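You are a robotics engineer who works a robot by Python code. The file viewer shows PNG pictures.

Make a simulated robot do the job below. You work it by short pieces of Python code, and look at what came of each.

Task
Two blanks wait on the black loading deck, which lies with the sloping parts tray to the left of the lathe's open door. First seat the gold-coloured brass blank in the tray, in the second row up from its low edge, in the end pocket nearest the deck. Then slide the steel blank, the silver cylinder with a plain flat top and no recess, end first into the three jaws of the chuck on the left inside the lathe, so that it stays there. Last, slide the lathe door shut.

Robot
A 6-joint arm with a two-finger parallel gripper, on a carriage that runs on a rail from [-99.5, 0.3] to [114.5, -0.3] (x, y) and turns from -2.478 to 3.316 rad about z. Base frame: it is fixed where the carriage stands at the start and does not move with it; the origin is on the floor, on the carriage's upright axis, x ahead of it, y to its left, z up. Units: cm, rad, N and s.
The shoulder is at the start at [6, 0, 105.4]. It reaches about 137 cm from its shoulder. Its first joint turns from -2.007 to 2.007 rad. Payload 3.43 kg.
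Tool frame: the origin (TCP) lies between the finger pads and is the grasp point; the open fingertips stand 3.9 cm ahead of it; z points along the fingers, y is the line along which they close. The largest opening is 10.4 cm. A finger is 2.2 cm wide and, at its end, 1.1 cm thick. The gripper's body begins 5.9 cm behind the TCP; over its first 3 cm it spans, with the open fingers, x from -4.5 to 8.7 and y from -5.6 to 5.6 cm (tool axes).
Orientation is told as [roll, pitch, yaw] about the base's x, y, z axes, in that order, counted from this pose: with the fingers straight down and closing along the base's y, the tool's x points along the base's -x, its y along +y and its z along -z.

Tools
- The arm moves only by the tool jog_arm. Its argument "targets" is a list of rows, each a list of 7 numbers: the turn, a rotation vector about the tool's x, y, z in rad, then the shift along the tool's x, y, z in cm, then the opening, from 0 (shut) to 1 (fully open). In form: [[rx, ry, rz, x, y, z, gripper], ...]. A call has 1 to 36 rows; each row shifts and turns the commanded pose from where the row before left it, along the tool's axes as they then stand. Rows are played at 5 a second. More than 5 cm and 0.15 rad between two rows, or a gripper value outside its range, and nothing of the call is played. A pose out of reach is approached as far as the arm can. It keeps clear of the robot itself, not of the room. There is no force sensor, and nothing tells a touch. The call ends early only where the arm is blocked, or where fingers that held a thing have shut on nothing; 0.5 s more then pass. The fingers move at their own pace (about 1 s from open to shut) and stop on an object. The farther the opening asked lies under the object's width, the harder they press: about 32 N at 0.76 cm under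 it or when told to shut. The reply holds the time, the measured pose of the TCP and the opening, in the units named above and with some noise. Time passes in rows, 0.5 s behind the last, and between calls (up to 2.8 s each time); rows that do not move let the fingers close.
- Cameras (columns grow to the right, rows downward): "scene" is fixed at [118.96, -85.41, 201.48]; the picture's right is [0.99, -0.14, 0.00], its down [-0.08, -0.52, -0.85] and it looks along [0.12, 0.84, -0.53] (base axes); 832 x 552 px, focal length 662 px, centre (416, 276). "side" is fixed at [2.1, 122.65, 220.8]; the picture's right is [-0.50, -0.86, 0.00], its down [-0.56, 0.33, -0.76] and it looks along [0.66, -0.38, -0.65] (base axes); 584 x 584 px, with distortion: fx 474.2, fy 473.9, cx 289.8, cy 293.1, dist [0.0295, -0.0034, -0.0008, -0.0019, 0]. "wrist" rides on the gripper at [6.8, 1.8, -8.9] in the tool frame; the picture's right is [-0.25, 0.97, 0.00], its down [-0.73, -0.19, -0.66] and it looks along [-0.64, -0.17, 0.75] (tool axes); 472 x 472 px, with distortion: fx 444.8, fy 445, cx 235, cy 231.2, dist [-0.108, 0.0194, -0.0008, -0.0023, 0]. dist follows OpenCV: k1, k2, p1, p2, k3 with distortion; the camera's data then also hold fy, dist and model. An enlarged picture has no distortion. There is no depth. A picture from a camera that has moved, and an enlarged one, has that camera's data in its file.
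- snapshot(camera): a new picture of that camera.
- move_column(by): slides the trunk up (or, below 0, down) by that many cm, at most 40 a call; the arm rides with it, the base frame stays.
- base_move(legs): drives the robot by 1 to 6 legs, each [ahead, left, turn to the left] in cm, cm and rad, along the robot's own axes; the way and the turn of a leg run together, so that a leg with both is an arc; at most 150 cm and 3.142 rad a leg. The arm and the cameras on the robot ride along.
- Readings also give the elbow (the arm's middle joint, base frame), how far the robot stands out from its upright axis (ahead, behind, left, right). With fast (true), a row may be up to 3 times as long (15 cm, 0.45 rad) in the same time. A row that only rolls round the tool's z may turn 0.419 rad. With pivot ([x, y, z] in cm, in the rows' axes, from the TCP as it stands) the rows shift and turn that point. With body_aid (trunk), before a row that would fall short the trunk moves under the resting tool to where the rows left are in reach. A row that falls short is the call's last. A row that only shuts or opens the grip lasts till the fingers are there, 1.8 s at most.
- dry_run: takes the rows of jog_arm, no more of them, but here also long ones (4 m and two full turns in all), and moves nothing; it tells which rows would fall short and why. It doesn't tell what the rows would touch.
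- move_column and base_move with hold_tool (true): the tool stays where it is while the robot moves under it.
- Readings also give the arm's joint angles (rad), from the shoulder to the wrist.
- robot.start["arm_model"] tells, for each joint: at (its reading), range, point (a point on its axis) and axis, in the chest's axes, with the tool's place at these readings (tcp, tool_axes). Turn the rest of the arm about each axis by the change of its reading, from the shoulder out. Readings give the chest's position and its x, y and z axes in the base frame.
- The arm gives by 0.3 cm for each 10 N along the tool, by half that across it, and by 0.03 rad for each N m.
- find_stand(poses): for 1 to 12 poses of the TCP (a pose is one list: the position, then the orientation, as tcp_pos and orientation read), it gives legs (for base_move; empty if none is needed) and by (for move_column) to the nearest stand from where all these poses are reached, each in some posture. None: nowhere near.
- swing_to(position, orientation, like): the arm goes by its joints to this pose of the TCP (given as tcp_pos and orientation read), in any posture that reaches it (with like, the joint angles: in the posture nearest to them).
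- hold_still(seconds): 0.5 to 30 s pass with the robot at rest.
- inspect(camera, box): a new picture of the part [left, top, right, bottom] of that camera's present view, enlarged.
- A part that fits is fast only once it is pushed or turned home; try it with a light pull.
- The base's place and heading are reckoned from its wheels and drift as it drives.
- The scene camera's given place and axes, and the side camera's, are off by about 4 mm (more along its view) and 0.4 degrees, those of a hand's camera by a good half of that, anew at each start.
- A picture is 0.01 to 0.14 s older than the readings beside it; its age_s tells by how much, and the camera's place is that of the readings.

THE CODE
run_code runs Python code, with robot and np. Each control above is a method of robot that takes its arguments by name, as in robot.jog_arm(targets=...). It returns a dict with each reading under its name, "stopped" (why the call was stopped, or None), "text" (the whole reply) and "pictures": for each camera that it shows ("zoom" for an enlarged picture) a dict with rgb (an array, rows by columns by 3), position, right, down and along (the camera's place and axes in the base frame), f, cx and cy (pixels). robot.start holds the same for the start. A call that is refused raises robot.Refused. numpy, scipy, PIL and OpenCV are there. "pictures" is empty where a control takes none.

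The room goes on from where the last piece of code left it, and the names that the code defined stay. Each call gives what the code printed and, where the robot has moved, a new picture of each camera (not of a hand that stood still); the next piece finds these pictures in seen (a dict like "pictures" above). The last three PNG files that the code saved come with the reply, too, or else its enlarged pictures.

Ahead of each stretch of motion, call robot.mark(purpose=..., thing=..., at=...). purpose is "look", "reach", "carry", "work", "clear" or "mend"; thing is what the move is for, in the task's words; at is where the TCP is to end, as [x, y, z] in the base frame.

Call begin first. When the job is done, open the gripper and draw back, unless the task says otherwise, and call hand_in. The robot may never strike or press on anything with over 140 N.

Request:
begin()

```text
The code runs in /workdir/runs/start0.
time: 0.0
tcp_pos: [96.78, -20.16, 108.92]
orientation: [0.0, -0.001, 0.0]
grip_width: 10.42
joint angles: [0.22, 0.777, 0.0, 1.365, 0.0, 1.0, -0.22]
elbow: [56.31, -10.9, 151.29]
trunk travel left (down, up): [-66.9, 32.1]
robot x, y, heading: [0.13, 0.17, 0.0]
stands out: [137.5, 122.5, 40.4, 26.8]
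chest position: [-0.02, 0.01, 105.39]
chest axes: [[1.0, 0.0, 0.0], [0.0, 1.0, 0.0], [0.0, 0.0, 1.0]]
at 0 s; pictures: scene, wrist, side
```

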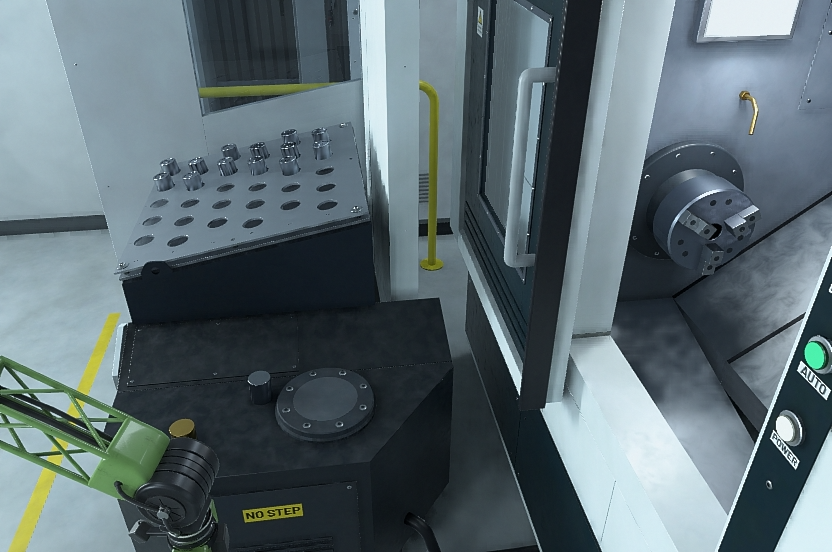

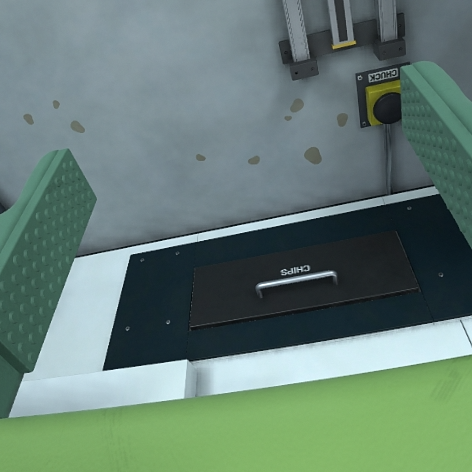

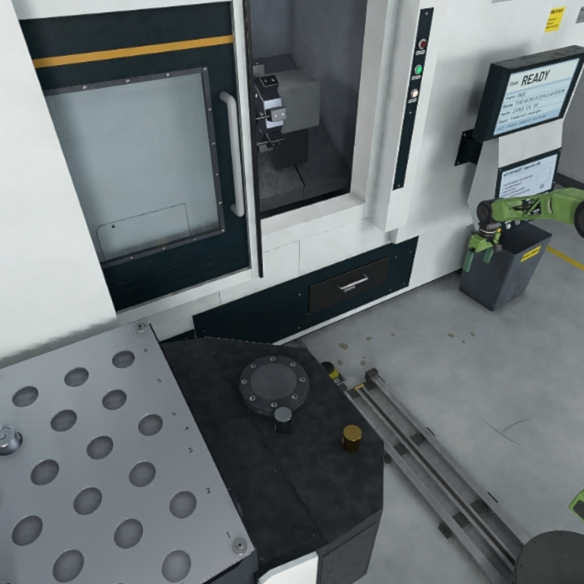

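```python
import json
s=robot.start
for k,v in s.items():
    if k!='pictures': print(k,v)
for k,v in s['pictures'].items():
    print(k,{a:b for a,b in v.items() if a!='rgb'})
r=robot.inspect(camera='scene',box=[100,100,400,300])
r=robot.inspect(camera='side',box=[0,300,284,584])
r=robot.inspect(camera='scene',box=[620,130,800,290])
```

```text
stopped None
text time: 0.0
tcp_pos: [96.78, -20.16, 108.92]
orientation: [0.0, -0.001, 0.0]
grip_width: 10.42
joint angles: [0.22, 0.777, 0.0, 1.365, 0.0, 1.0, -0.22]
elbow: [56.31, -10.9, 151.29]
trunk travel left (down, up): [-66.9, 32.1]
robot x, y, heading: [0.13, 0.17, 0.0]
stands out: [137.5, 122.5, 40.4, 26.8]
chest position: [-0.02, 0.01, 105.39]
chest axes: [[1.0, 0.0, 0.0], [0.0, 1.0, 0.0], [0.0, 0.0, 1.0]]
time 0.0
tcp_pos [96.78, -20.16, 108.92]
orientation [0.0, -0.001, 0.0]
grip_width 10.42
joint angles [0.22, 0.777, 0.0, 1.365, 0.0, 1.0, -0.22]
elbow [56.31, -10.9, 151.29]
trunk travel left (down, up) [-66.9, 32.1]
robot x, y, heading [0.13, 0.17, 0.0]
stands out [137.5, 122.5, 40.4, 26.8]
chest position [-0.02, 0.01, 105.39]
chest axes [[1.0, 0.0, 0.0], [0.0, 1.0, 0.0], [0.0, 0.0, 1.0]]
arm_model {'at': [0.21921, 0.77632, 0.0, 1.36467, 0.0, 1.00042, -0.21921], 'range': [[-1.95477, 1.95477], [-0.31416, 2.70526], [0.0, 0.0], [0.03491, 2.56563], [-2.86234, 2.86234], [-2.00713, 2.00713], [-3.00197, 3.00197]], 'point': [[6.0, 0.0, -10.0], [6.0, 0.0, 0.0], [20.16, -3.15, 14.77], [56.42, -11.23, 45.98], [70.96, -14.47, 41.94], [96.66, -20.2, 25.05], [96.66, -20.2, 18.05]], 'axis': [[0.0, 0.0, -1.0], [0.2175, 0.9761, 0.0], [0.0, 0.0, 0.0], [0.2175, 0.9761, 0.0], [0.8216, -0.183, -0.5399], [0.2174, 0.9761, -0.0001], [0.0001, -0.0001, -1.0]], 'slides': [False, False, False, False, False, False, False], 'tcp': [96.66, -20.2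, 3.6], 'tool_axes': [[-1.0, 0.0, -0.0001], [0.0, 1.0, -0.0001], [0.0001, -0.0001, -1.0]]}
scene {'position': array([118.96, -85.41, 201.48]), 'right': array([ 0.9896, -0.144 ,  0.    ]), 'down': array([-0.0762, -0.5238, -0.8484]), 'along': array([ 0.1221,  0.8396, -0.5293]), 'f': 662.4, 'cx': 416.0, 'cy': 276.0, 'age_s': 0.044}
wrist {'position': array([ 89.97, -18.33, 117.97]), 'right': array([ 0.253 ,  0.9675, -0.0016]), 'down': array([ 0.7289, -0.1895,  0.6579]), 'along': array([ 0.6361, -0.1675, -0.7531]), 'f': 444.8, 'cx': 235.0, 'cy': 231.2, 'fy': 445.0, 'dist': array([-0.108 ,  0.0194, -0.0008, -0.0023,  0.    ]), 'model': 'radial', 'age_s': 0.049}
side {'position': array([  2.1 , 122.65, 220.8 ]), 'right': array([-0.5041, -0.8637,  0.    ]), 'down': array([-0.5583,  0.3258, -0.763 ]), 'along': array([ 0.6589, -0.3846, -0.6464]), 'f': 474.2, 'cx': 289.8, 'cy': 293.1, 'fy': 473.9, 'dist': array([ 0.0295, -0.0034, -0.0008, -0.0019,  0.    ]), 'model': 'radial', 'age_s': 0.066}
at 0 s; pictures: 002_zoom.png, 003_zoom.png, 004_zoom.png
```

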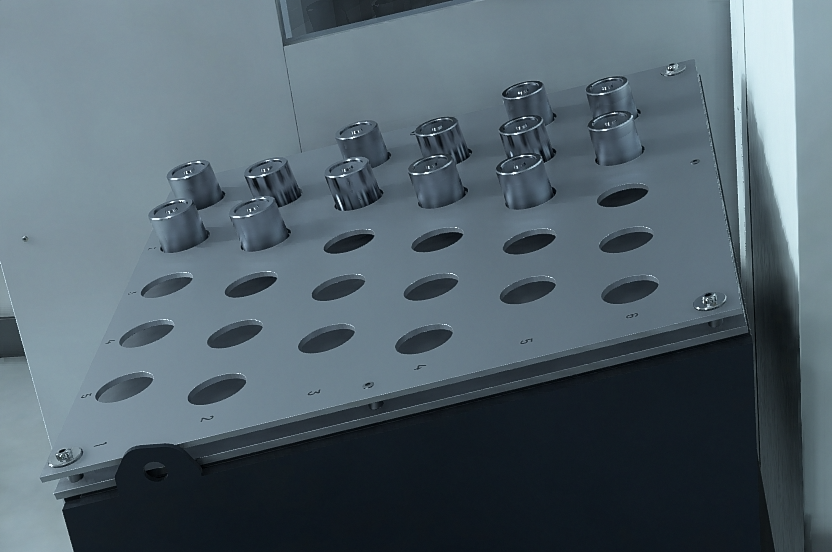

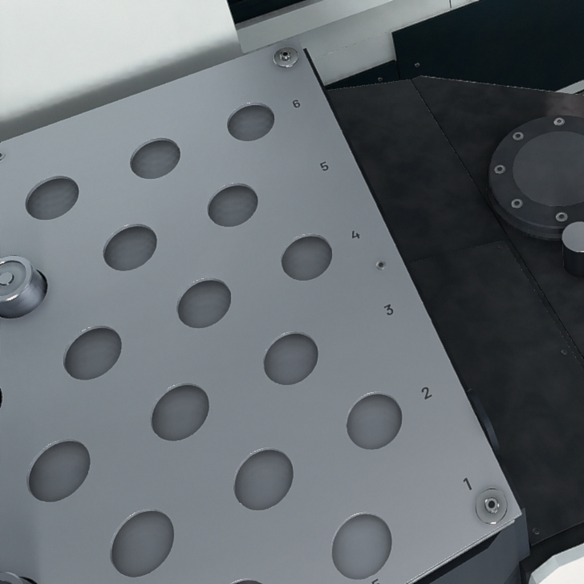

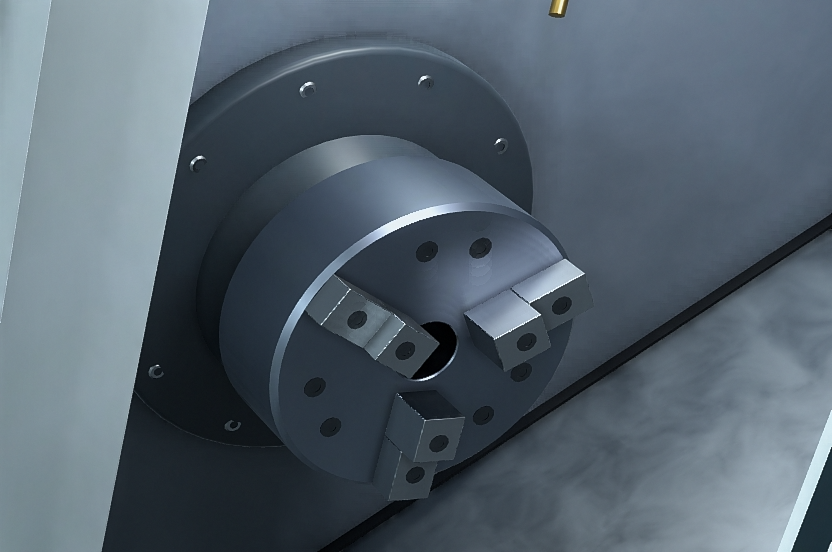

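```python
import cv2
from PIL import Image
from scipy.spatial.transform import Rotation as Rot
from scipy.optimize import least_squares
np.set_printoptions(precision=3,suppress=True,linewidth=150)
def ray(c,uv):
    u,v=uv
    if 'dist' in c and c['dist'] is not None:
        K=np.array([[c['f'],0,c['cx']],[0,c.get('fy',c['f']),c['cy']],[0,0,1]])
        p=cv2.undistortPoints(np.array([[[u,v]]],float),K,np.array(c['dist'],float))[0,0]
    else: p=[(u-c['cx'])/c['f'],(v-c['cy'])/c.get('fy',c['f'])]
    d=np.array(c['right'])*p[0]+np.array(c['down'])*p[1]+np.array(c['along'])
    return np.array(c['position'],float),d/np.linalg.norm(d)
def proj(c,P):
    P=np.atleast_2d(P)-np.array(c['position'])
    x=P@c['right'];y=P@c['down'];z=P@c['along']
    x=x/z;y=y/z
    if 'dist' in c and c['dist'] is not None:
        k1,k2,p1,p2,k3=c['dist'];r2=x*x+y*y;g=1+k1*r2+k2*r2**2+k3*r2**3
        x,y=x*g+2*p1*x*y+p2*(r2+2*x*x),y*g+p1*(r2+2*y*y)+2*p2*x*y
    return np.stack([c['f']*x+c['cx'],c.get('fy',c['f'])*y+c['cy']],1)
def tri(*obs):
    A=np.zeros((3,3));b=np.zeros(3);rs=[]
    for c,uv in obs:
        o,d=ray(c,uv);M=np.eye(3)-np.outer(d,d);A+=M;b+=M@o;rs.append((o,M))
    P=np.linalg.solve(A,b)
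    return P,[round(float(np.linalg.norm(M@(P-o))),2) for o,M in rs]
def onplane(c,uv,p0,n):
    o,d=ray(c,uv);return o+d*((np.array(p0)-o)@n)/(d@np.array(n))
def zoom(cam,box):
    return robot.inspect(camera=cam,box=list(box))['pictures']['zoom']
S0=robot.start['pictures']['scene'];D0=robot.start['pictures']['side'];W0=robot.start['pictures']['wrist']
zs1=zoom('scene',[150,350,300,450]);zd1=zoom('side',[260,380,380,470]);zs2=zoom('scene',[110,190,260,290])
for z in (zs1,zd1,zs2): print({a:b for a,b in z.items() if a!='rgb'},z['rgb'].shape)
```

```text
{'position': array([118.96, -85.41, 201.48]), 'right': array([ 0.99 , -0.144,  0.   ]), 'down': array([-0.076, -0.524, -0.848]), 'along': array([ 0.122,  0.84 , -0.529]), 'f': 3656.5, 'cx': 1470.3, 'cy': -408.5, 'age_s': 0.044} (552, 832, 3)
{'position': array([  2.1 , 122.65, 220.8 ]), 'right': array([-0.504, -0.864,  0.   ]), 'down': array([-0.558,  0.326, -0.763]), 'along': array([ 0.659, -0.385, -0.646]), 'f': 2310.7, 'cx': 144.6, 'cy': -349.9, 'age_s': 0.066} (584, 584, 3)
{'position': array([118.96, -85.41, 201.48]), 'right': array([ 0.99 , -0.144,  0.   ]), 'down': array([-0.076, -0.524, -0.848]), 'along': array([ 0.122,  0.84 , -0.529]), 'f': 3656.5, 'cx': 1691.1, 'cy': 474.7, 'age_s': 0.044} (552, 832, 3)
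at 0 s; pictures: 005_zoom.png, 006_zoom.png, 007_zoom.png
```

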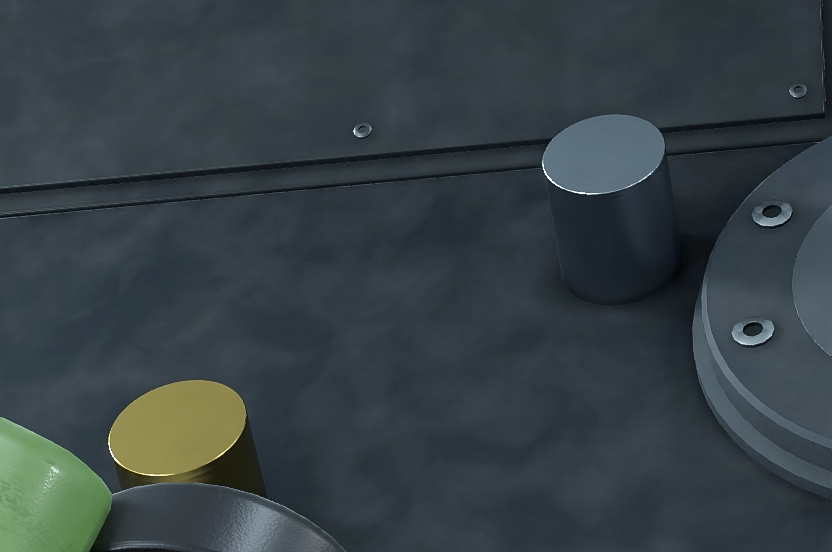

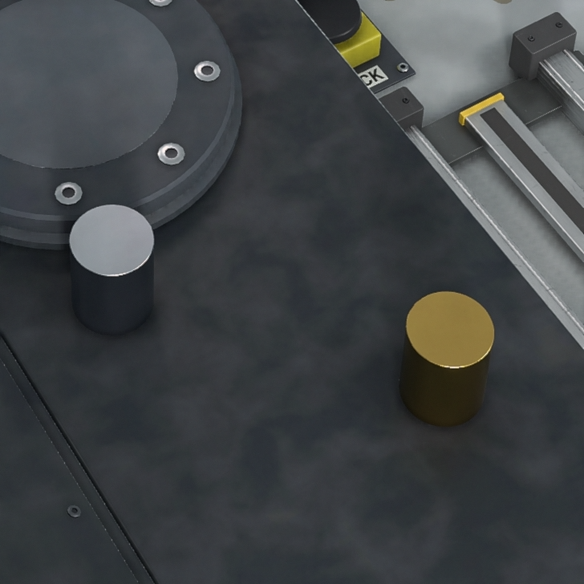

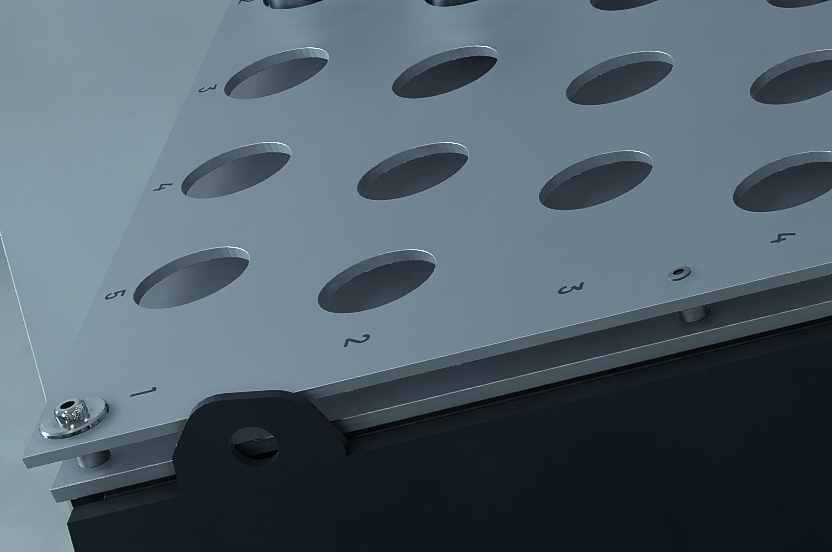

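```python
print('brass',tri((zs1,(178,427.5)),(zd1,(450,329.5))))
print('steel',tri((zs1,(603.5,154)),(zd1,(111.5,240.5))))
print('screw',tri((zs1,(362,130)),(zd1,(73.5,511))))
print('bolt',tri((zs1,(771.5,213)),(zd1,(68,192.5))),tri((zs1,(752.5,331)),(zd1,(171,153))))
zs3=zoom('scene',[100,100,400,300]);zd3=zoom('side',[0,300,284,584])
prs={'r1':((124,387),(361.5,545.5)),'r2':((216.5,388.5),(373.5,420)),'r3':((326,338),(290.5,358)),'r4':((424,338.5),(306.5,257)),'r5':((527.5,290),(232.5,205)),'r6':((629.5,289.5),(250.5,121)),
'r1b':((146,333),(142,543)),'r2b':((234.5,333.5),(263.5,479)),'r3b':((338,287),(180,412)),'r4b':((430.5,286.5),(203.5,303)),'r5b':((528.5,241),(130,247.5)),'r6b':((625.5,239),(155,158.5)),'r2c':((251,284),(142,543))}
for k,(a,b) in prs.items(): print(k,tri((zs3,a),(zd3,b)))
print(tri((zs3,(65,454)),(zd3,(492,505))),tri((zs3,(710,298)),(zd3,(285,56))),tri((zs3,(368.5,385)),(zd3,(380.5,265))))
```

```text
brass (array([75.185, 53.4  , 71.45 ]), [0.36, 0.36])
steel (array([94.715, 71.236, 71.401]), [0.32, 0.32])
screw (array([79.798, 82.93 , 65.082]), [0.34, 0.34])
bolt (array([103.254,  70.427,  66.867]), [0.36, 0.36]) (array([102.43 ,  61.239,  66.866]), [0.37, 0.37])
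r1 (array([ 56.288, 123.117,  92.896]), [0.29, 0.29])
r2 (array([ 68.779, 116.51 ,  95.346]), [0.33, 0.33])
r3 (array([ 81.175, 123.244,  97.742]), [0.25, 0.25])
r4 (array([ 93.704, 116.626, 100.11 ]), [0.22, 0.22])
r5 (array([106.126, 123.377, 102.465]), [0.21, 0.21])
r6 (array([118.659, 116.695, 104.915]), [0.26, 0.26])
r1b (array([ 61.23 , 141.558,  95.96 ]), [7.24, 7.24])
r2b (array([ 68.69 , 130.965,  95.341]), [0.23, 0.23])
r3b (array([ 81.121, 137.704,  97.739]), [0.18, 0.18])
r4b (array([ 93.623, 131.136, 100.117]), [0.22, 0.22])
r5b (array([106.012, 137.837, 102.558]), [0.16, 0.16])
r6b (array([118.531, 131.232, 104.96 ]), [0.14, 0.14])
r2c (array([ 68.678, 145.461,  95.34 ]), [0.19, 0.19])
(array([ 52.67 , 107.549,  92.792]), [0.23, 0.23]) (array([127.818, 108.045, 107.229]), [0.15, 0.15]) (array([ 87.824, 107.807,  99.024]), [0.27, 0.27])
at 0 s; pictures: 008_zoom.png, 009_zoom.png
```

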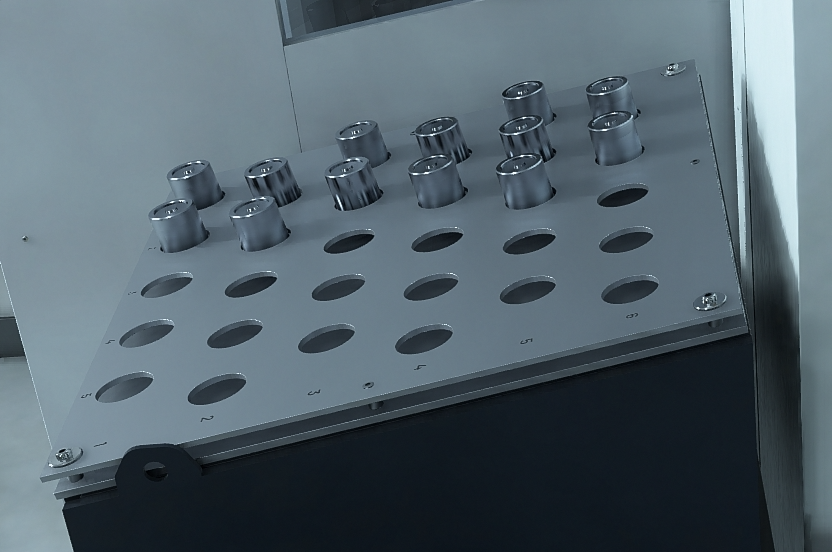

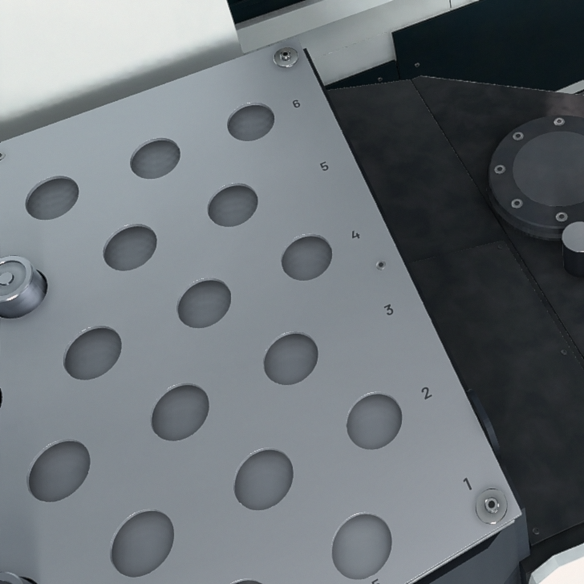

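```python
zs4=zoom('scene',[430,30,700,300]);zd4=zoom('side',[190,40,430,280]);zs5=zoom('scene',[440,280,832,552])
```

```text
at 0 s; pictures: 010_zoom.png, 011_zoom.png, 012_zoom.png
```

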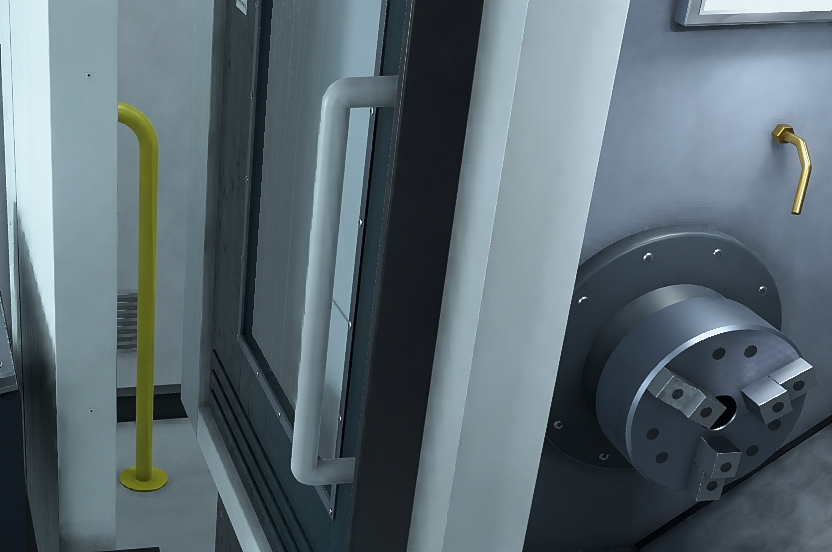

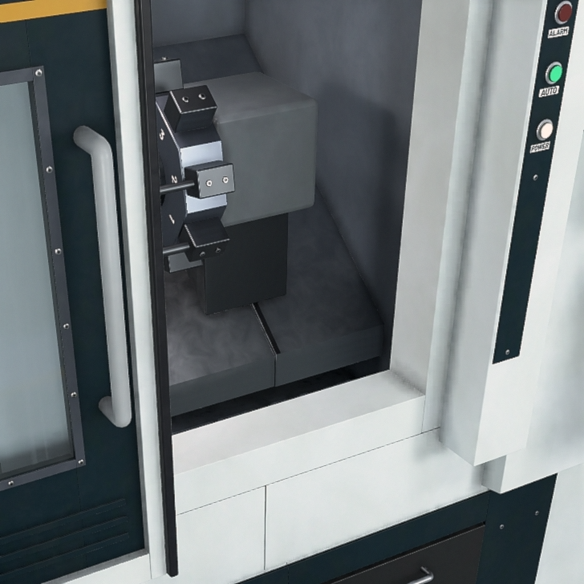

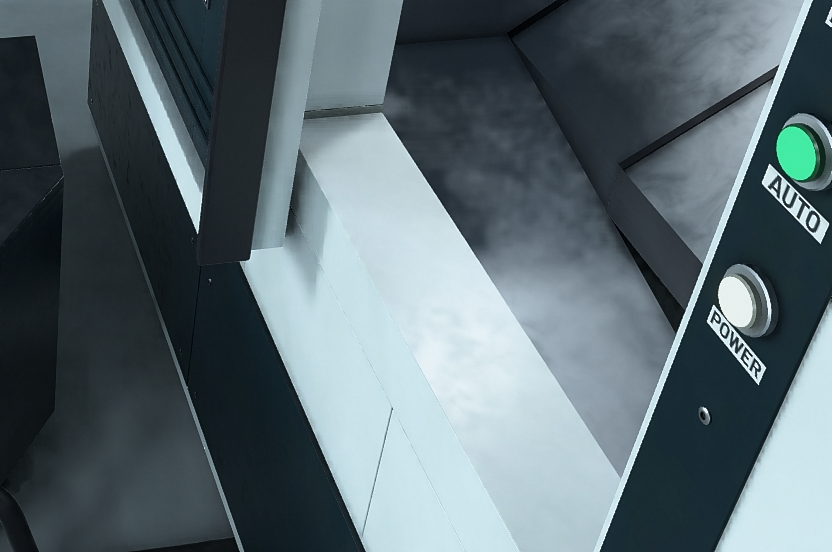

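```python
print('handle top',tri((zs4,(337,95)),(zd4,(100,146))))
print('handle bot',tri((zs4,(305,470)),(zd4,(122,415))))
print('auto',tri((zs5,(797,153)),(zd4,(556,74))))
print('power',tri((zs5,(737,301)),(zd4,(546,130))))
print('screw',tri((zs5,(704,415)),(zd4,(535,177))))
print('seam',tri((zs5,(392,408)),(zd4,(265.5,486))))
print('door bottom outer',tri((zs5,(197,264)),(zd4,(175,576))))
# sill
P,_=tri((zs5,(392,408)),(zd4,(265.5,486)))
xs=P[0]
for uv in [(301,150),(517,545)]: print('sill front',onplane(zs5,uv,P,[1,0,0]))
for uv in [(176,474),(425,395),(463,0),(440,427)]: print('sill front side',onplane(zd4,uv,P,[1,0,0]))
zz=onplane(zd4,(425,395),P,[1,0,0])
for uv in [(383,113),(620,478),(304,119)]: print('sill back',onplane(zs5,uv,zz,[0,0,1]))
for uv in [(172,434),(390,370)]: print('sill back side',onplane(zd4,uv,zz,[0,0,1]))
zc=zoom('scene',[650,175,790,285])
print({a:b for a,b in zc.items() if a!='rgb'})
zg=zoom('side',[450,185,550,285])
```

```text
handle top (array([163.112,  52.843, 162.974]), [0.4, 0.4])
handle bot (array([163.189,  52.502, 117.527]), [0.43, 0.43])
auto (array([166.373, -39.319, 159.635]), [0.29, 0.29])
power (array([166.426, -39.318, 149.67 ]), [0.42, 0.42])
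screw (array([167.272, -39.351, 140.652]), [0.45, 0.45])
seam (array([180.336,  12.608,  79.425]), [0.33, 0.33])
door bottom outer (array([166.059,  42.338,  76.002]), [0.47, 0.47])
sill front [180.336  47.531  89.142]
sill front [180.336 -12.906  89.239]
sill front side [180.336  34.358  90.047]
sill front side [180.336 -28.932  90.171]
sill front side [180.336 -27.183 170.751]
sill front side [180.336 -34.55   80.157]
sill back [193.596  52.425  90.171]
sill back [193.505  -7.864  90.171]
sill back [182.45   52.688  90.171]
sill back side [194.291  27.978  90.171]
sill back side [193.751 -28.944  90.171]
{'position': array([118.96, -85.41, 201.48]), 'right': array([ 0.99 , -0.144,  0.   ]), 'down': array([-0.076, -0.524, -0.848]), 'along': array([ 0.122,  0.84 , -0.529]), 'f': 3324.1, 'cx': -1109.5, 'cy': 506.8, 'age_s': 0.044}
at 0 s; pictures: 013_zoom.png, 014_zoom.png
```

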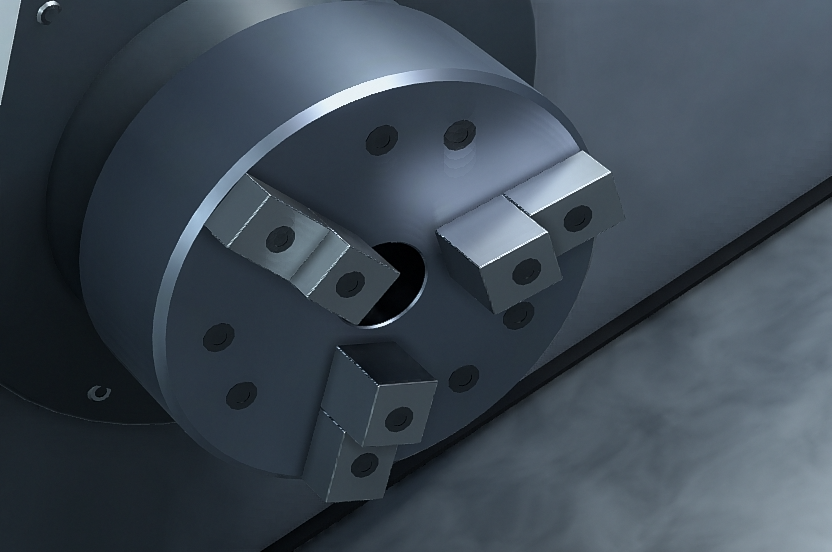

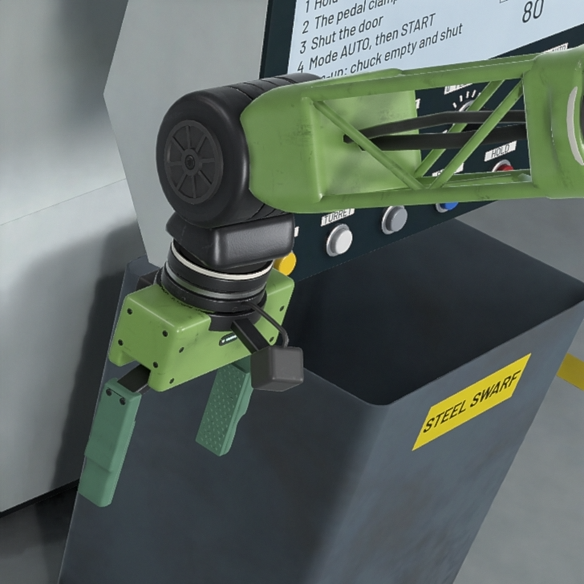

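```python
a=zoom('side',[485,50,584,149]);b=zoom('side',[490,140,570,220]);c=zoom('side',[300,330,420,450])
```

```text
at 0 s; pictures: 015_zoom.png, 016_zoom.png, 017_zoom.png
```

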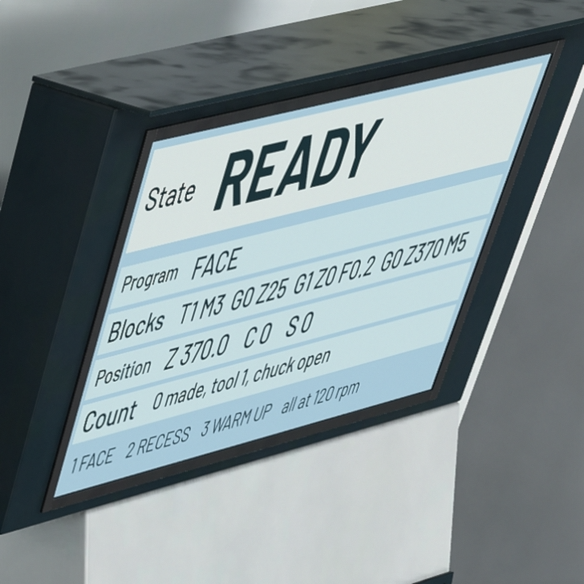

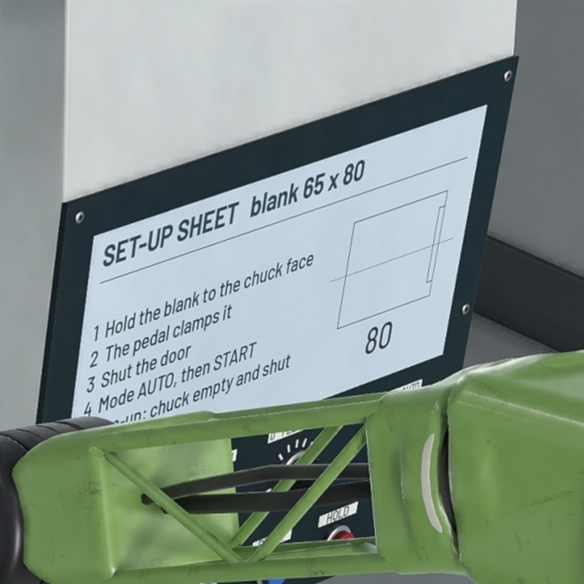

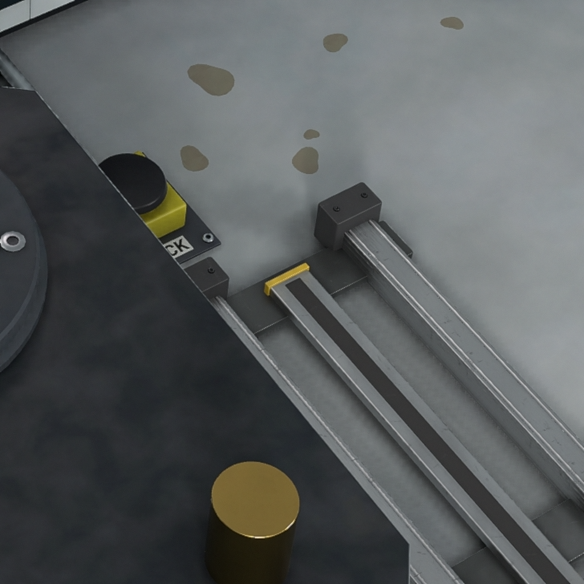

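```python
from scipy.ndimage import map_coordinates,gaussian_filter
def basis(n):
    n=np.array(n,float);n/=np.linalg.norm(n)
    a=np.cross(n,[0,1,0]) if abs(n[1])<0.9 else np.cross(n,[0,0,1]);a/=np.linalg.norm(a)
    return a,np.cross(n,a),n
def circ(C,n,r,N=90,th=None):
    a,b,n=basis(n);t=np.linspace(0,2*np.pi,N,endpoint=False) if th is None else th
    return np.array(C)+r*(np.outer(np.cos(t),a)+np.outer(np.sin(t),b))
def edgepts(c,C,n,r,w=6,N=120,sig=1.0):
    im=gaussian_filter(c['rgb'].astype(float),(sig,sig,0))
    p=proj(c,circ(C,n,r,N));t=np.roll(p,-1,0)-np.roll(p,1,0);nn=np.stack([t[:,1],-t[:,0]],1);nn/=np.linalg.norm(nn,axis=1)[:,None]
    s=np.arange(-w,w+.01,.25);out=[];st=[]
    for q,m in zip(p,nn):
        L=q+np.outer(s,m)
        if L.min()<1 or L[:,0].max()>im.shape[1]-2 or L[:,1].max()>im.shape[0]-2: continue
        v=np.stack([map_coordinates(im[:,:,k],[L[:,1],L[:,0]],order=3,prefilter=False) for k in range(3)],1)
        g=np.linalg.norm(np.gradient(v,axis=0),axis=1);i=g.argmax()
        if 0<i<len(s)-1: out.append(L[i]);st.append(g[i])
    return np.array(out),np.array(st)
def fitcirc(c,C,n,r,w=6,it=2):
    a,b,n=basis(n);C=np.array(C,float)
    for k in range(it):
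        e,st=edgepts(c,C,n,r,w if k==0 else 3)
        P=np.array([onplane(c,q,C,n) for q in e])-C;X=np.stack([P@a,P@b],1)
        s=least_squares(lambda p:np.linalg.norm(X-p[:2],axis=1)-p[2],[0,0,r],loss='cauchy',f_scale=0.03)
        C=C+a*s.x[0]+b*s.x[1];r=s.x[2]
    return C,r,np.median(abs(s.fun))
def overlay(c,curves,name,scale=1,pts=()):
    im=cv2.resize(c['rgb'].astype(np.uint8),None,fx=scale,fy=scale,interpolation=cv2.INTER_CUBIC).copy()
    for cu in curves:
        for q in (proj(c,cu)+.5)*scale-.5: cv2.circle(im,(int(round(q[0])),int(round(q[1]))),0,(255,0,0),1)
    for P in pts:
        q=(proj(c,P)[0]+.5)*scale-.5;cv2.drawMarker(im,(int(round(q[0])),int(round(q[1]))),(255,255,0),cv2.MARKER_CROSS,8,1)
    Image.fromarray(im).save(name)
Z=np.array([0,0,1.])
for nm,c,uv in [('b s',zs1,(178,427.5)),('b d',zd1,(450,329.5)),('s s',zs1,(603.5,154)),('s d',zd1,(111.5,240.5))]:
    print(nm,fitcirc(c,onplane(c,uv,[0,0,71.42],Z),Z,3.25))
nt=np.array([-np.sin(.19),0,np.cos(.19)])
zd5=zoom('side',[135,455,235,555])
for c in (zs2,zd5): print('pocket',fitcirc(c,[68.779,116.51,95.346],nt,3.6,w=10))
# chuck up to scale: face at y=75
Y=np.array([0,1.,0])
bl=[(381.5,139.5),(460,134.5),(518.5,315),(463.5,378.5),(241.5,395.5),(218.5,337)]
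B=np.array([onplane(zc,q,[0,75,0],Y) for q in bl]);Cc=B.mean(0);print(Cc,np.linalg.norm(B-Cc,axis=1))
for q in [(437,231),(337,346),(391,344)]:
    P=onplane(zc,q,[0,75,0],Y);print('jaw root',P-Cc)
print('face',fitcirc(zc,Cc,Y,np.linalg.norm(onplane(zc,(430,81),Cc,Y)-Cc)))
jb=[(349.5,285),(526.5,271),(399,420)]
for h in (4,4.5,5,5.5,6):
    J=np.array([onplane(zc,q,[0,75-h,0],Y) for q in jb]);print(h,J.mean(0)-Cc,np.linalg.norm(J-J.mean(0),axis=1))
Cs=fitcirc(zs1,onplane(zs1,(603.5,154),[0,0,71.42],Z),Z,3.25)
overlay(zs1,[circ(Cs[0],Z,Cs[1]),circ(Cs[0]-7*Z,Z,Cs[1]),circ(Cs[0]-8*Z,Z,Cs[1])],'a.png')
Cb=fitcirc(zd1,onplane(zd1,(450,329.5),[0,0,71.42],Z),Z,3.25)
overlay(zd1,[circ(Cb[0],Z,Cb[1]),circ(Cb[0]-7*Z,Z,Cb[1]),circ(Cb[0]-8*Z,Z,Cb[1])],'b.png')
```

```text
b s (array([74.846, 53.229, 71.42 ]), np.float64(3.2671602929692263), np.float64(0.009609087498911872))
b d (array([75.602, 53.492, 71.42 ]), np.float64(3.2656727210182406), np.float64(0.011806793075226807))
s s (array([94.468, 70.966, 71.42 ]), np.float64(3.274444626735373), np.float64(0.008952836788115537))
s d (array([95.131, 71.296, 71.42 ]), np.float64(3.259470569571486), np.float64(0.012613856013787395))
pocket (array([ 68.599, 116.064,  95.311]), np.float64(3.5309916233779357), np.float64(0.012111572412629945))
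pocket (array([ 68.904, 116.614,  95.37 ]), np.float64(3.4513628946008796), np.float64(0.02421665977572296))
[231.998  75.    107.848] [10.04  10.038 10.005 10.016 10.037 10.027]
jaw root [2.704 0.    3.426]
jaw root [-1.787  0.    -3.993]
jaw root [ 1.726  0.    -4.137]
face (array([231.967,  75.   , 107.857]), np.float64(13.273377555084346), np.float64(0.00989622583575045))
4 [ 0.731 -4.    -0.65 ] [6.357 6.385 6.391]
4.5 [ 0.367 -4.5   -0.349] [6.336 6.365 6.37 ]
5 [ 0.003 -5.    -0.047] [6.316 6.344 6.35 ]
5.5 [-0.361 -5.5    0.254] [6.296 6.324 6.329]
6 [-0.724 -6.     0.555] [6.275 6.303 6.309]
at 0 s; pictures: a.png, b.png
```

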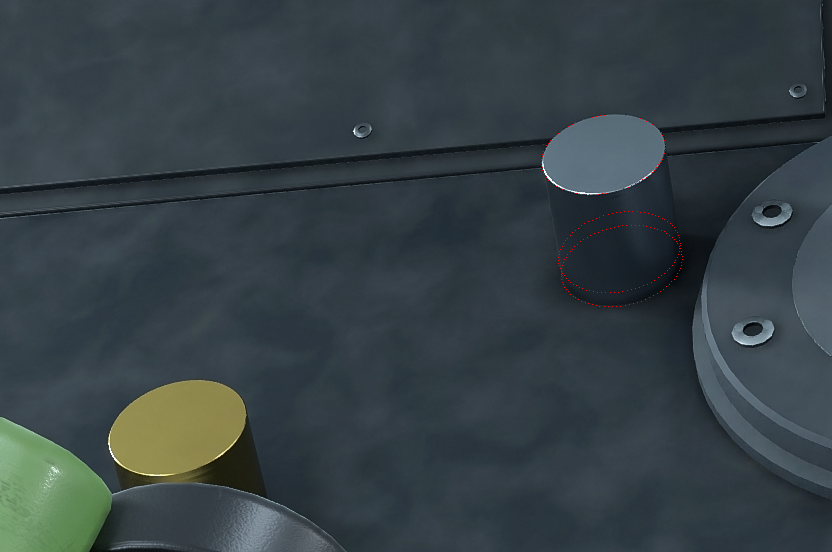

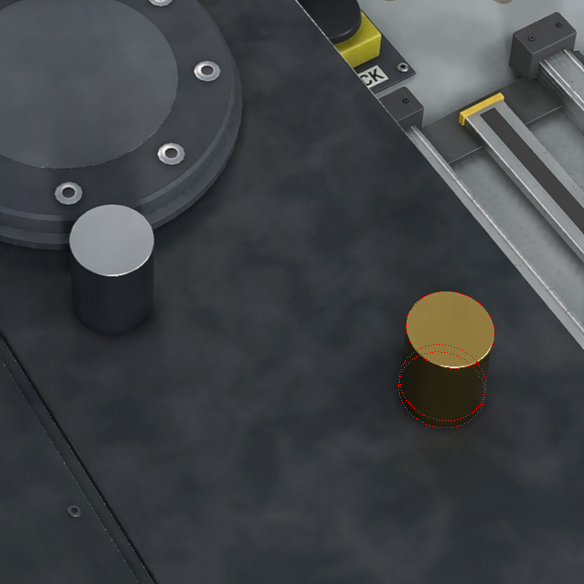

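```python
from scipy.interpolate import CubicSpline,PchipInterpolator
from scipy.spatial.transform import Slerp
X=np.array([1.,0,0])
R0=np.diag([-1.,1,-1])
def Rof(o): return Rot.from_euler('xyz',o).as_matrix()@R0
def Oof(R): return Rot.from_matrix(R@R0.T).as_euler('xyz')
def rv(v): return Rot.from_rotvec(v).as_matrix()
AM=robot.start['arm_model']
def fk(q):
    R=np.eye(3);t=np.zeros(3);pts=[]
    for i in range(7):
        p=np.array(AM['point'][i]);a=np.array(AM['axis'][i]);pts.append(R@p+t)
        Ri=rv(a*(q[i]-AM['at'][i]));t=t+R@(p-Ri@p);R=R@Ri
    return R@np.array(AM['tcp'])+t,R@np.array(AM['tool_axes']).T,np.array(pts)
def ik(p,R,chest,h,q0):
    Rc=rv(Z*h);pl=Rc.T@(np.array(p)-chest);Rl=Rc.T@R;idx=[0,1,3,4,5,6]
    def full(x): q=np.zeros(7);q[idx]=x;return q
    def f(x):
        a,b,_=fk(full(x));return np.r_[a-pl,30*Rot.from_matrix(b@Rl.T).as_rotvec()]
    rg=np.array(AM['range'])[idx]
    s=least_squares(f,np.clip(np.array(q0)[idx],rg[:,0]+1e-3,rg[:,1]-1e-3),bounds=(rg[:,0],rg[:,1]))
    q=full(s.x);return q,np.linalg.norm(s.fun),fk(q)[2]@Rc.T+chest
last=robot.start
def pose(): return np.array(last['tcp_pos']),Rof(last['orientation'])
def bez(ctrl,t):
    from math import comb
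    ctrl=np.array(ctrl,float);n=len(ctrl)-1
    return sum(np.outer(comb(n,i)*t**i*(1-t)**(n-i),ctrl[i]) for i in range(n+1))
def plan(ctrl,R1=None,v=4.5,w=0.12,ramp=3,rot=(0,1),start=None):
    p0,Ra=pose() if start is None else start
    R1=Ra if R1 is None else R1
    t=np.linspace(0,1,600);P=bez([p0]+list(ctrl),t);ds=np.linalg.norm(np.diff(P,axis=0),axis=1);s=np.r_[0,np.cumsum(ds)];s/=max(s[-1],1e-9)
    u=np.clip((s-rot[0])/(rot[1]-rot[0]),0,1);u=0.5*u+0.5*u*u*(3-2*u)
    dr=Rot.from_matrix(Ra.T@R1).as_rotvec()
    cost=np.r_[0,np.cumsum(np.maximum(ds/v,np.diff(u)*np.linalg.norm(dr)/w)+1e-9)]
    n=1
    while True:
        k=np.arange(n);prof=np.minimum(1,np.minimum(k+.5,n-k-.5)/ramp)
        if prof.sum()>=cost[-1]: break
        n+=1
    c=np.r_[0,np.cumsum(prof)]/prof.sum()*cost[-1]
    tt=np.interp(c,cost,t);uu=np.interp(c,cost,u)
    return list(zip(bez([p0]+list(ctrl),tt),[Ra@rv(dr*x) for x in uu]))
def rows(ps,g):
    out=[];n=len(ps)-1;g=np.broadcast_to(g,(n,))
    for i in range(n):
        (p,R),(p2,R2)=ps[i],ps[i+1]
        out.append([float(x) for x in np.r_[Rot.from_matrix(R.T@R2).as_rotvec(),R.T@(p2-p),g[i]]])
    return out
def show(r):
    global last
    last=r
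    print({k:r[k] for k in ('stopped','time','tcp_pos','orientation','grip_width','joint angles','robot x, y, heading','chest position')})
def jog(rw,**k):
    r=robot.jog_arm(targets=rw,**k);show(r);return r
# parts' stand-out over the tray
zt=zoom('scene',[140,145,260,225])
for h in (5,5.5,6): print(h,proj(zt,np.array([68.5,159.5,95.31])+nt*h))
print(proj(zt,np.array([68.5,159.5,95.31])))
a=onplane(zs2,(24,458),[68.6,116.06,95.31],nt);print('corner',a)
for uv in [(27,468),(50,490),(54,502),(500,347),(500,357),(500,392),(500,402)]:
    P=onplane(zs2,uv,a,Y);print(uv,P,(P-a)@nt)
yb=0.657
hb=np.array([75.2-0.8,53.4-0.6,79.5])
ps=plan([[88,20,104],hb+[0,-3,14],hb],Rof([0,0,yb]),rot=(0,0.9))
rw=rows(ps,1);print(len(rw));print(robot.dry_run(targets=rw)['text'])
Rp=rv(-Y*0.19)@Rof([0,0,1.57]);pp=np.array([68.78,116.5,95.35])+nt*5.3
for zc_ in (105.4,115):
  for up in (0,6): print(ik(pp+nt*up,Rp,np.array([61,0,zc_]),1.0,last['joint angles'])[:2])
```

```text
5 [[349.926 208.974]]
5.5 [[346.564 200.822]]
6 [[343.194 192.653]]
[[383.157 289.538]]
corner [ 50.336 104.061  91.797]
(27, 468) [ 50.345 104.061  91.125] -0.6624343647824698
(50, 490) [ 51.247 104.061  89.556] -2.3732384214759454
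(54, 502) [ 51.281 104.061  88.737] -3.18430874743719
(500, 347) [ 77.581 104.061  96.846] -0.1880405320276172
(500, 357) [ 77.472 104.061  96.193] -0.808219911331634
(500, 392) [ 77.087 104.061  93.893] -2.9944235237265273
(500, 402) [ 76.976 104.061  93.231] -3.623542443670225
22
would fall short: row 14, 15, 16, 17, 18, 19, 20, 21, 22 (row 14: the arm would meet the robot's body; short by 2.6 cm and 0.017 rad; no clear posture reaches the last pose from here; with body_aid the robot looks for a place from which the rows are in reach)
(array([-0.575,  1.181,  0.   ,  0.615, -0.195,  1.351,  0.048]), np.float64(5.626246475645896e-14))
(array([-0.586,  1.165,  0.   ,  0.524, -0.191,  1.457,  0.038]), np.float64(1.5500310084007474e-10))
(array([-0.575,  1.237,  0.   ,  0.689, -0.202,  1.224,  0.075]), np.float64(2.4240763285235973e-11))
(array([-0.586,  1.199,  0.   ,  0.651, -0.197,  1.299,  0.069]), np.float64(4.570644339312826e-14))
at 0 s; pictures: scene, wrist, side, 019_zoom.png
```

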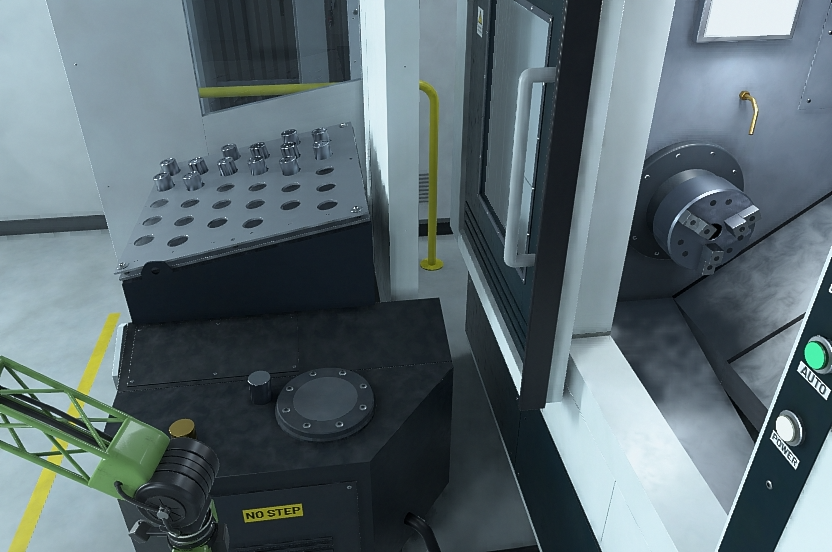

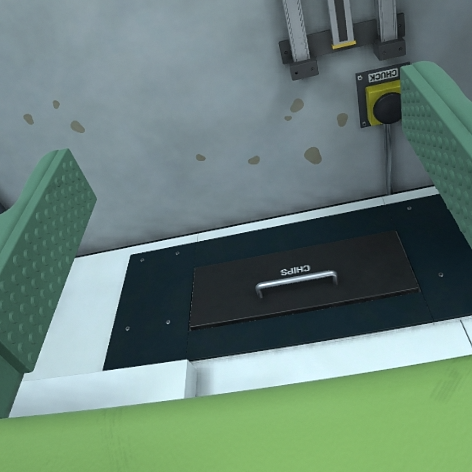

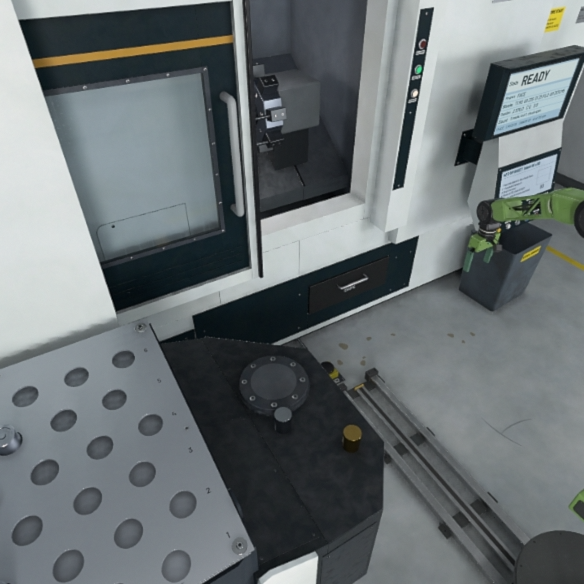

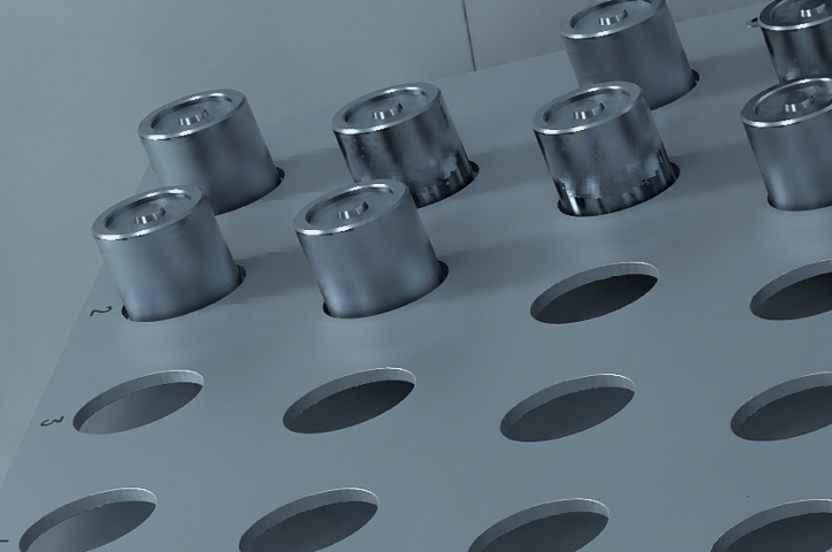

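```python
ch=np.array(last['chest position'])
for i in (12,13,14,15,22): print(i,ps[i][0],ik(*ps[i],ch,0,last['joint angles'])[0])
def dry1(p,R):
    return robot.dry_run(targets=rows([pose(),(np.array(p,float),R)],1))['text']
for p,y in [([75,53,109],.657),([75,53,95],.657),([75,53,80],.657),([75,53,71],.657),([92,0,95],0),([92,0,80],0),([92,0,71],0),([75,-53,71],-.657),([115,0,100],0),([70,0,71],0)]:
    print(p,ik(np.array(p),Rof([0,0,y]),ch,0,last['joint angles'])[0],dry1(p,Rof([0,0,y])))
print(robot.find_stand(poses=[[75.2,53.4,71.4,0,0,.657]])['text'])
print(robot.find_stand(poses=[list(np.r_[pp,Oof(Rp)])])['text'])
print(robot.find_stand(poses=[[75.2,53.4,71.4,0,0,1.],list(np.r_[pp,Oof(Rp)]),list(np.r_[pp+8*nt,Oof(Rp)]),[94.7,71.2,72.7,0,0,1.]])['text'])
```

```text
12 [84.415 24.086 99.81 ] [-0.298  0.726  0.     1.729  0.     0.686 -0.123]
13 [83.045 28.107 98.423] [-0.35   0.74   0.     1.736  0.     0.665 -0.117]
14 [81.659 32.069 96.89 ] [-0.401  0.758  0.     1.738  0.     0.645 -0.109]
15 [80.268 35.956 95.181] [-0.451  0.78   0.     1.736  0.     0.626 -0.1  ]
22 [74.4 52.8 79.5] [-0.657  0.994  0.     1.649  0.     0.498  0.   ]
[75, 53, 109] [-0.655  0.699  0.     1.537  0.     0.905 -0.002] would fall short: row 1 (row 1: the arm would meet the robot's body; short by 24.6 cm and 0.209 rad; no clear posture reaches the last pose from here; with body_aid the robot looks for a place from which the rows are in reach)
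[75, 53, 95] [-0.655  0.827  0.     1.617  0.     0.698 -0.002] would fall short: row 1 (row 1: the arm would meet the robot's body; short by 25.0 cm and 0.209 rad; no clear posture reaches the last pose from here; with body_aid the robot looks for a place from which the rows are in reach)
[75, 53, 80] [-0.655  0.993  0.     1.634  0.     0.515 -0.002] would fall short: row 1 (row 1: the arm would meet the robot's body; short by 26.2 cm and 0.209 rad; no clear posture reaches the last pose from here; with body_aid the robot looks for a place from which the rows are in reach)
[75, 53, 71] [-0.655  1.103  0.     1.61   0.     0.429 -0.002] would fall short: row 1 (row 1: the arm would meet the robot's body; short by 27.4 cm and 0.209 rad; no clear posture reaches the last pose from here; with body_aid the robot looks for a place from which the rows are in reach)
[92, 0, 95] [ 0.     0.816  0.     1.644  0.     0.681 -0.   ] every row is in reach
[92, 0, 80] [ 0.     0.985  0.     1.661  0.     0.496 -0.   ] every row is in reach
[92, 0, 71] [ 0.     1.096  0.     1.637  0.     0.409 -0.   ] every row is in reach
[75, -53, 71] [0.655 1.103 0.    1.61  0.    0.429 0.002] would fall short: row 1 (row 1: the arm would meet the robot's body; short by 34.8 cm and 0.419 rad; no clear posture reaches the last pose from here; with body_aid the robot looks for a place from which the rows are in reach)
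[115, 0, 100] [ 0.     1.113  0.     0.783  0.     1.246 -0.   ] every row is in reach
[70, 0, 71] [ 0.     1.003  0.     2.166  0.002 -0.028 -0.002] every row is in reach
legs: [[0.0, 0.0, -0.524]]
by: 0.0
legs: None
by: None
legs: None
by: None
at 0 s; pictures: scene, wrist, side
```

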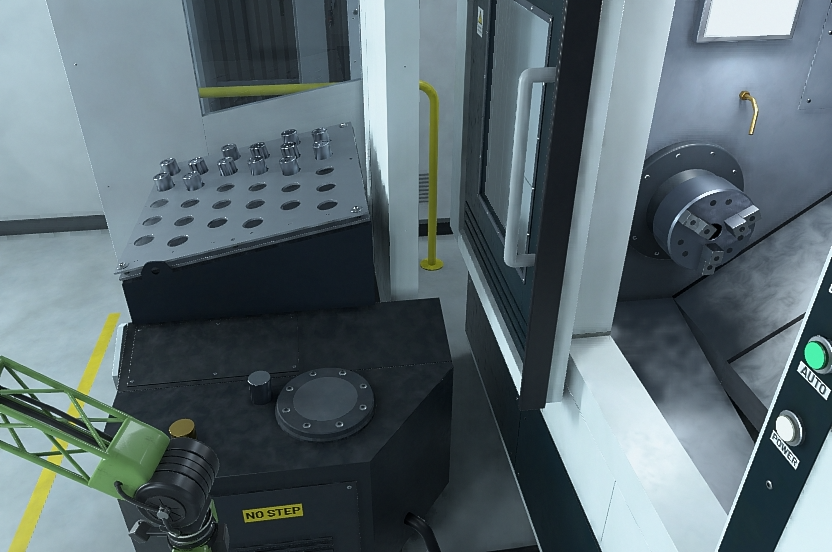

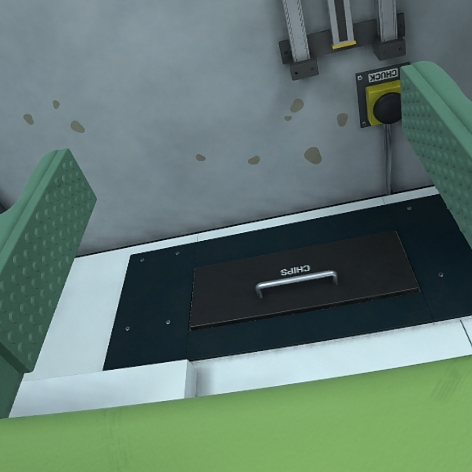

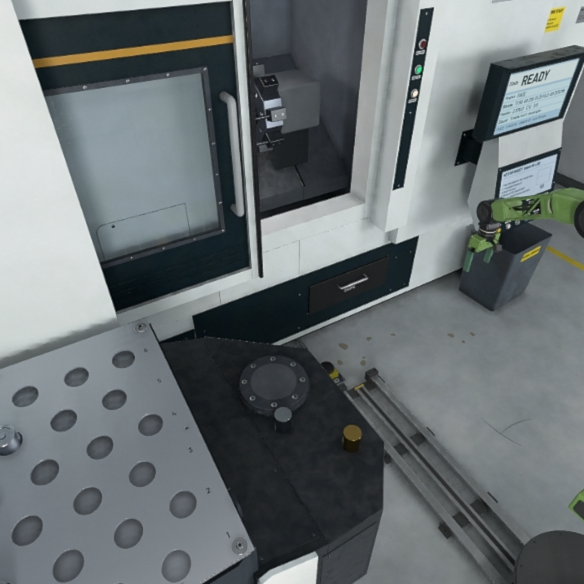

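```python
def dry(rw):
    return robot.dry_run(targets=rw)['text']
for rad,z in [(60,72),(70,110),(86,72),(86,110),(110,110),(110,95),(60,130)]:
  for sg in (1,-1):
    L=[pose()]+[(np.array([6+rad*np.cos(a),rad*np.sin(a),z]),Rof([0,0,a])) for a in sg*np.arange(0,0.7,0.02)]
    t=dry(rows(L,1));print(rad,z,sg,t[:28],t[t.find('('):][:60])
print(dry1([75,53,109],Rof([0,0,.657])))
z=zoom('side',[470,470,584,584])
```

```text
60 72 1 would fall short: row 20, 21 (row 20: the arm would meet the robot's body; short by 0.6 c
60 72 -1 would fall short: row 20, 21 (row 20: the arm would meet the robot's body; short by 0.6 c
70 110 1 would fall short: row 20, 21 (row 20: the arm would meet the robot's body; short by 0.7 c
70 110 -1 would fall short: row 20, 21 (row 20: the arm would meet the robot's body; short by 0.7 c
86 72 1 would fall short: row 20, 21 (row 20: the arm would meet the robot's body; short by 0.9 c
86 72 -1 would fall short: row 20, 21 (row 20: the arm would meet the robot's body; short by 0.9 c
86 110 1 would fall short: row 20, 21 (row 20: the arm would meet the robot's body; short by 0.9 c
86 110 -1 would fall short: row 20, 21 (row 20: the arm would meet the robot's body; short by 0.8 c
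110 110 1 would fall short: row 20, 21 (row 20: the arm would meet the robot's body; short by 1.1 c
110 110 -1 would fall short: row 20, 21 (row 20: the arm would meet the robot's body; short by 1.1 c
110 95 1 would fall short: row 20, 21 (row 20: the arm would meet the robot's body; short by 1.1 c
110 95 -1 would fall short: row 20, 21 (row 20: the arm would meet the robot's body; short by 1.1 c
60 130 1 would fall short: row 20, 21 (row 20: the arm would meet the robot's body; short by 0.6 c
60 130 -1 would fall short: row 20, 21 (row 20: the arm would meet the robot's body; short by 0.6 c
would fall short: row 1 (row 1: the arm would meet the robot's body; short by 24.6 cm and 0.209 rad; no clear posture reaches the last pose from here; with body_aid the robot looks for a place from which the rows are in reach)
at 0 s; pictures: scene, wrist, side, 051_zoom.png
```

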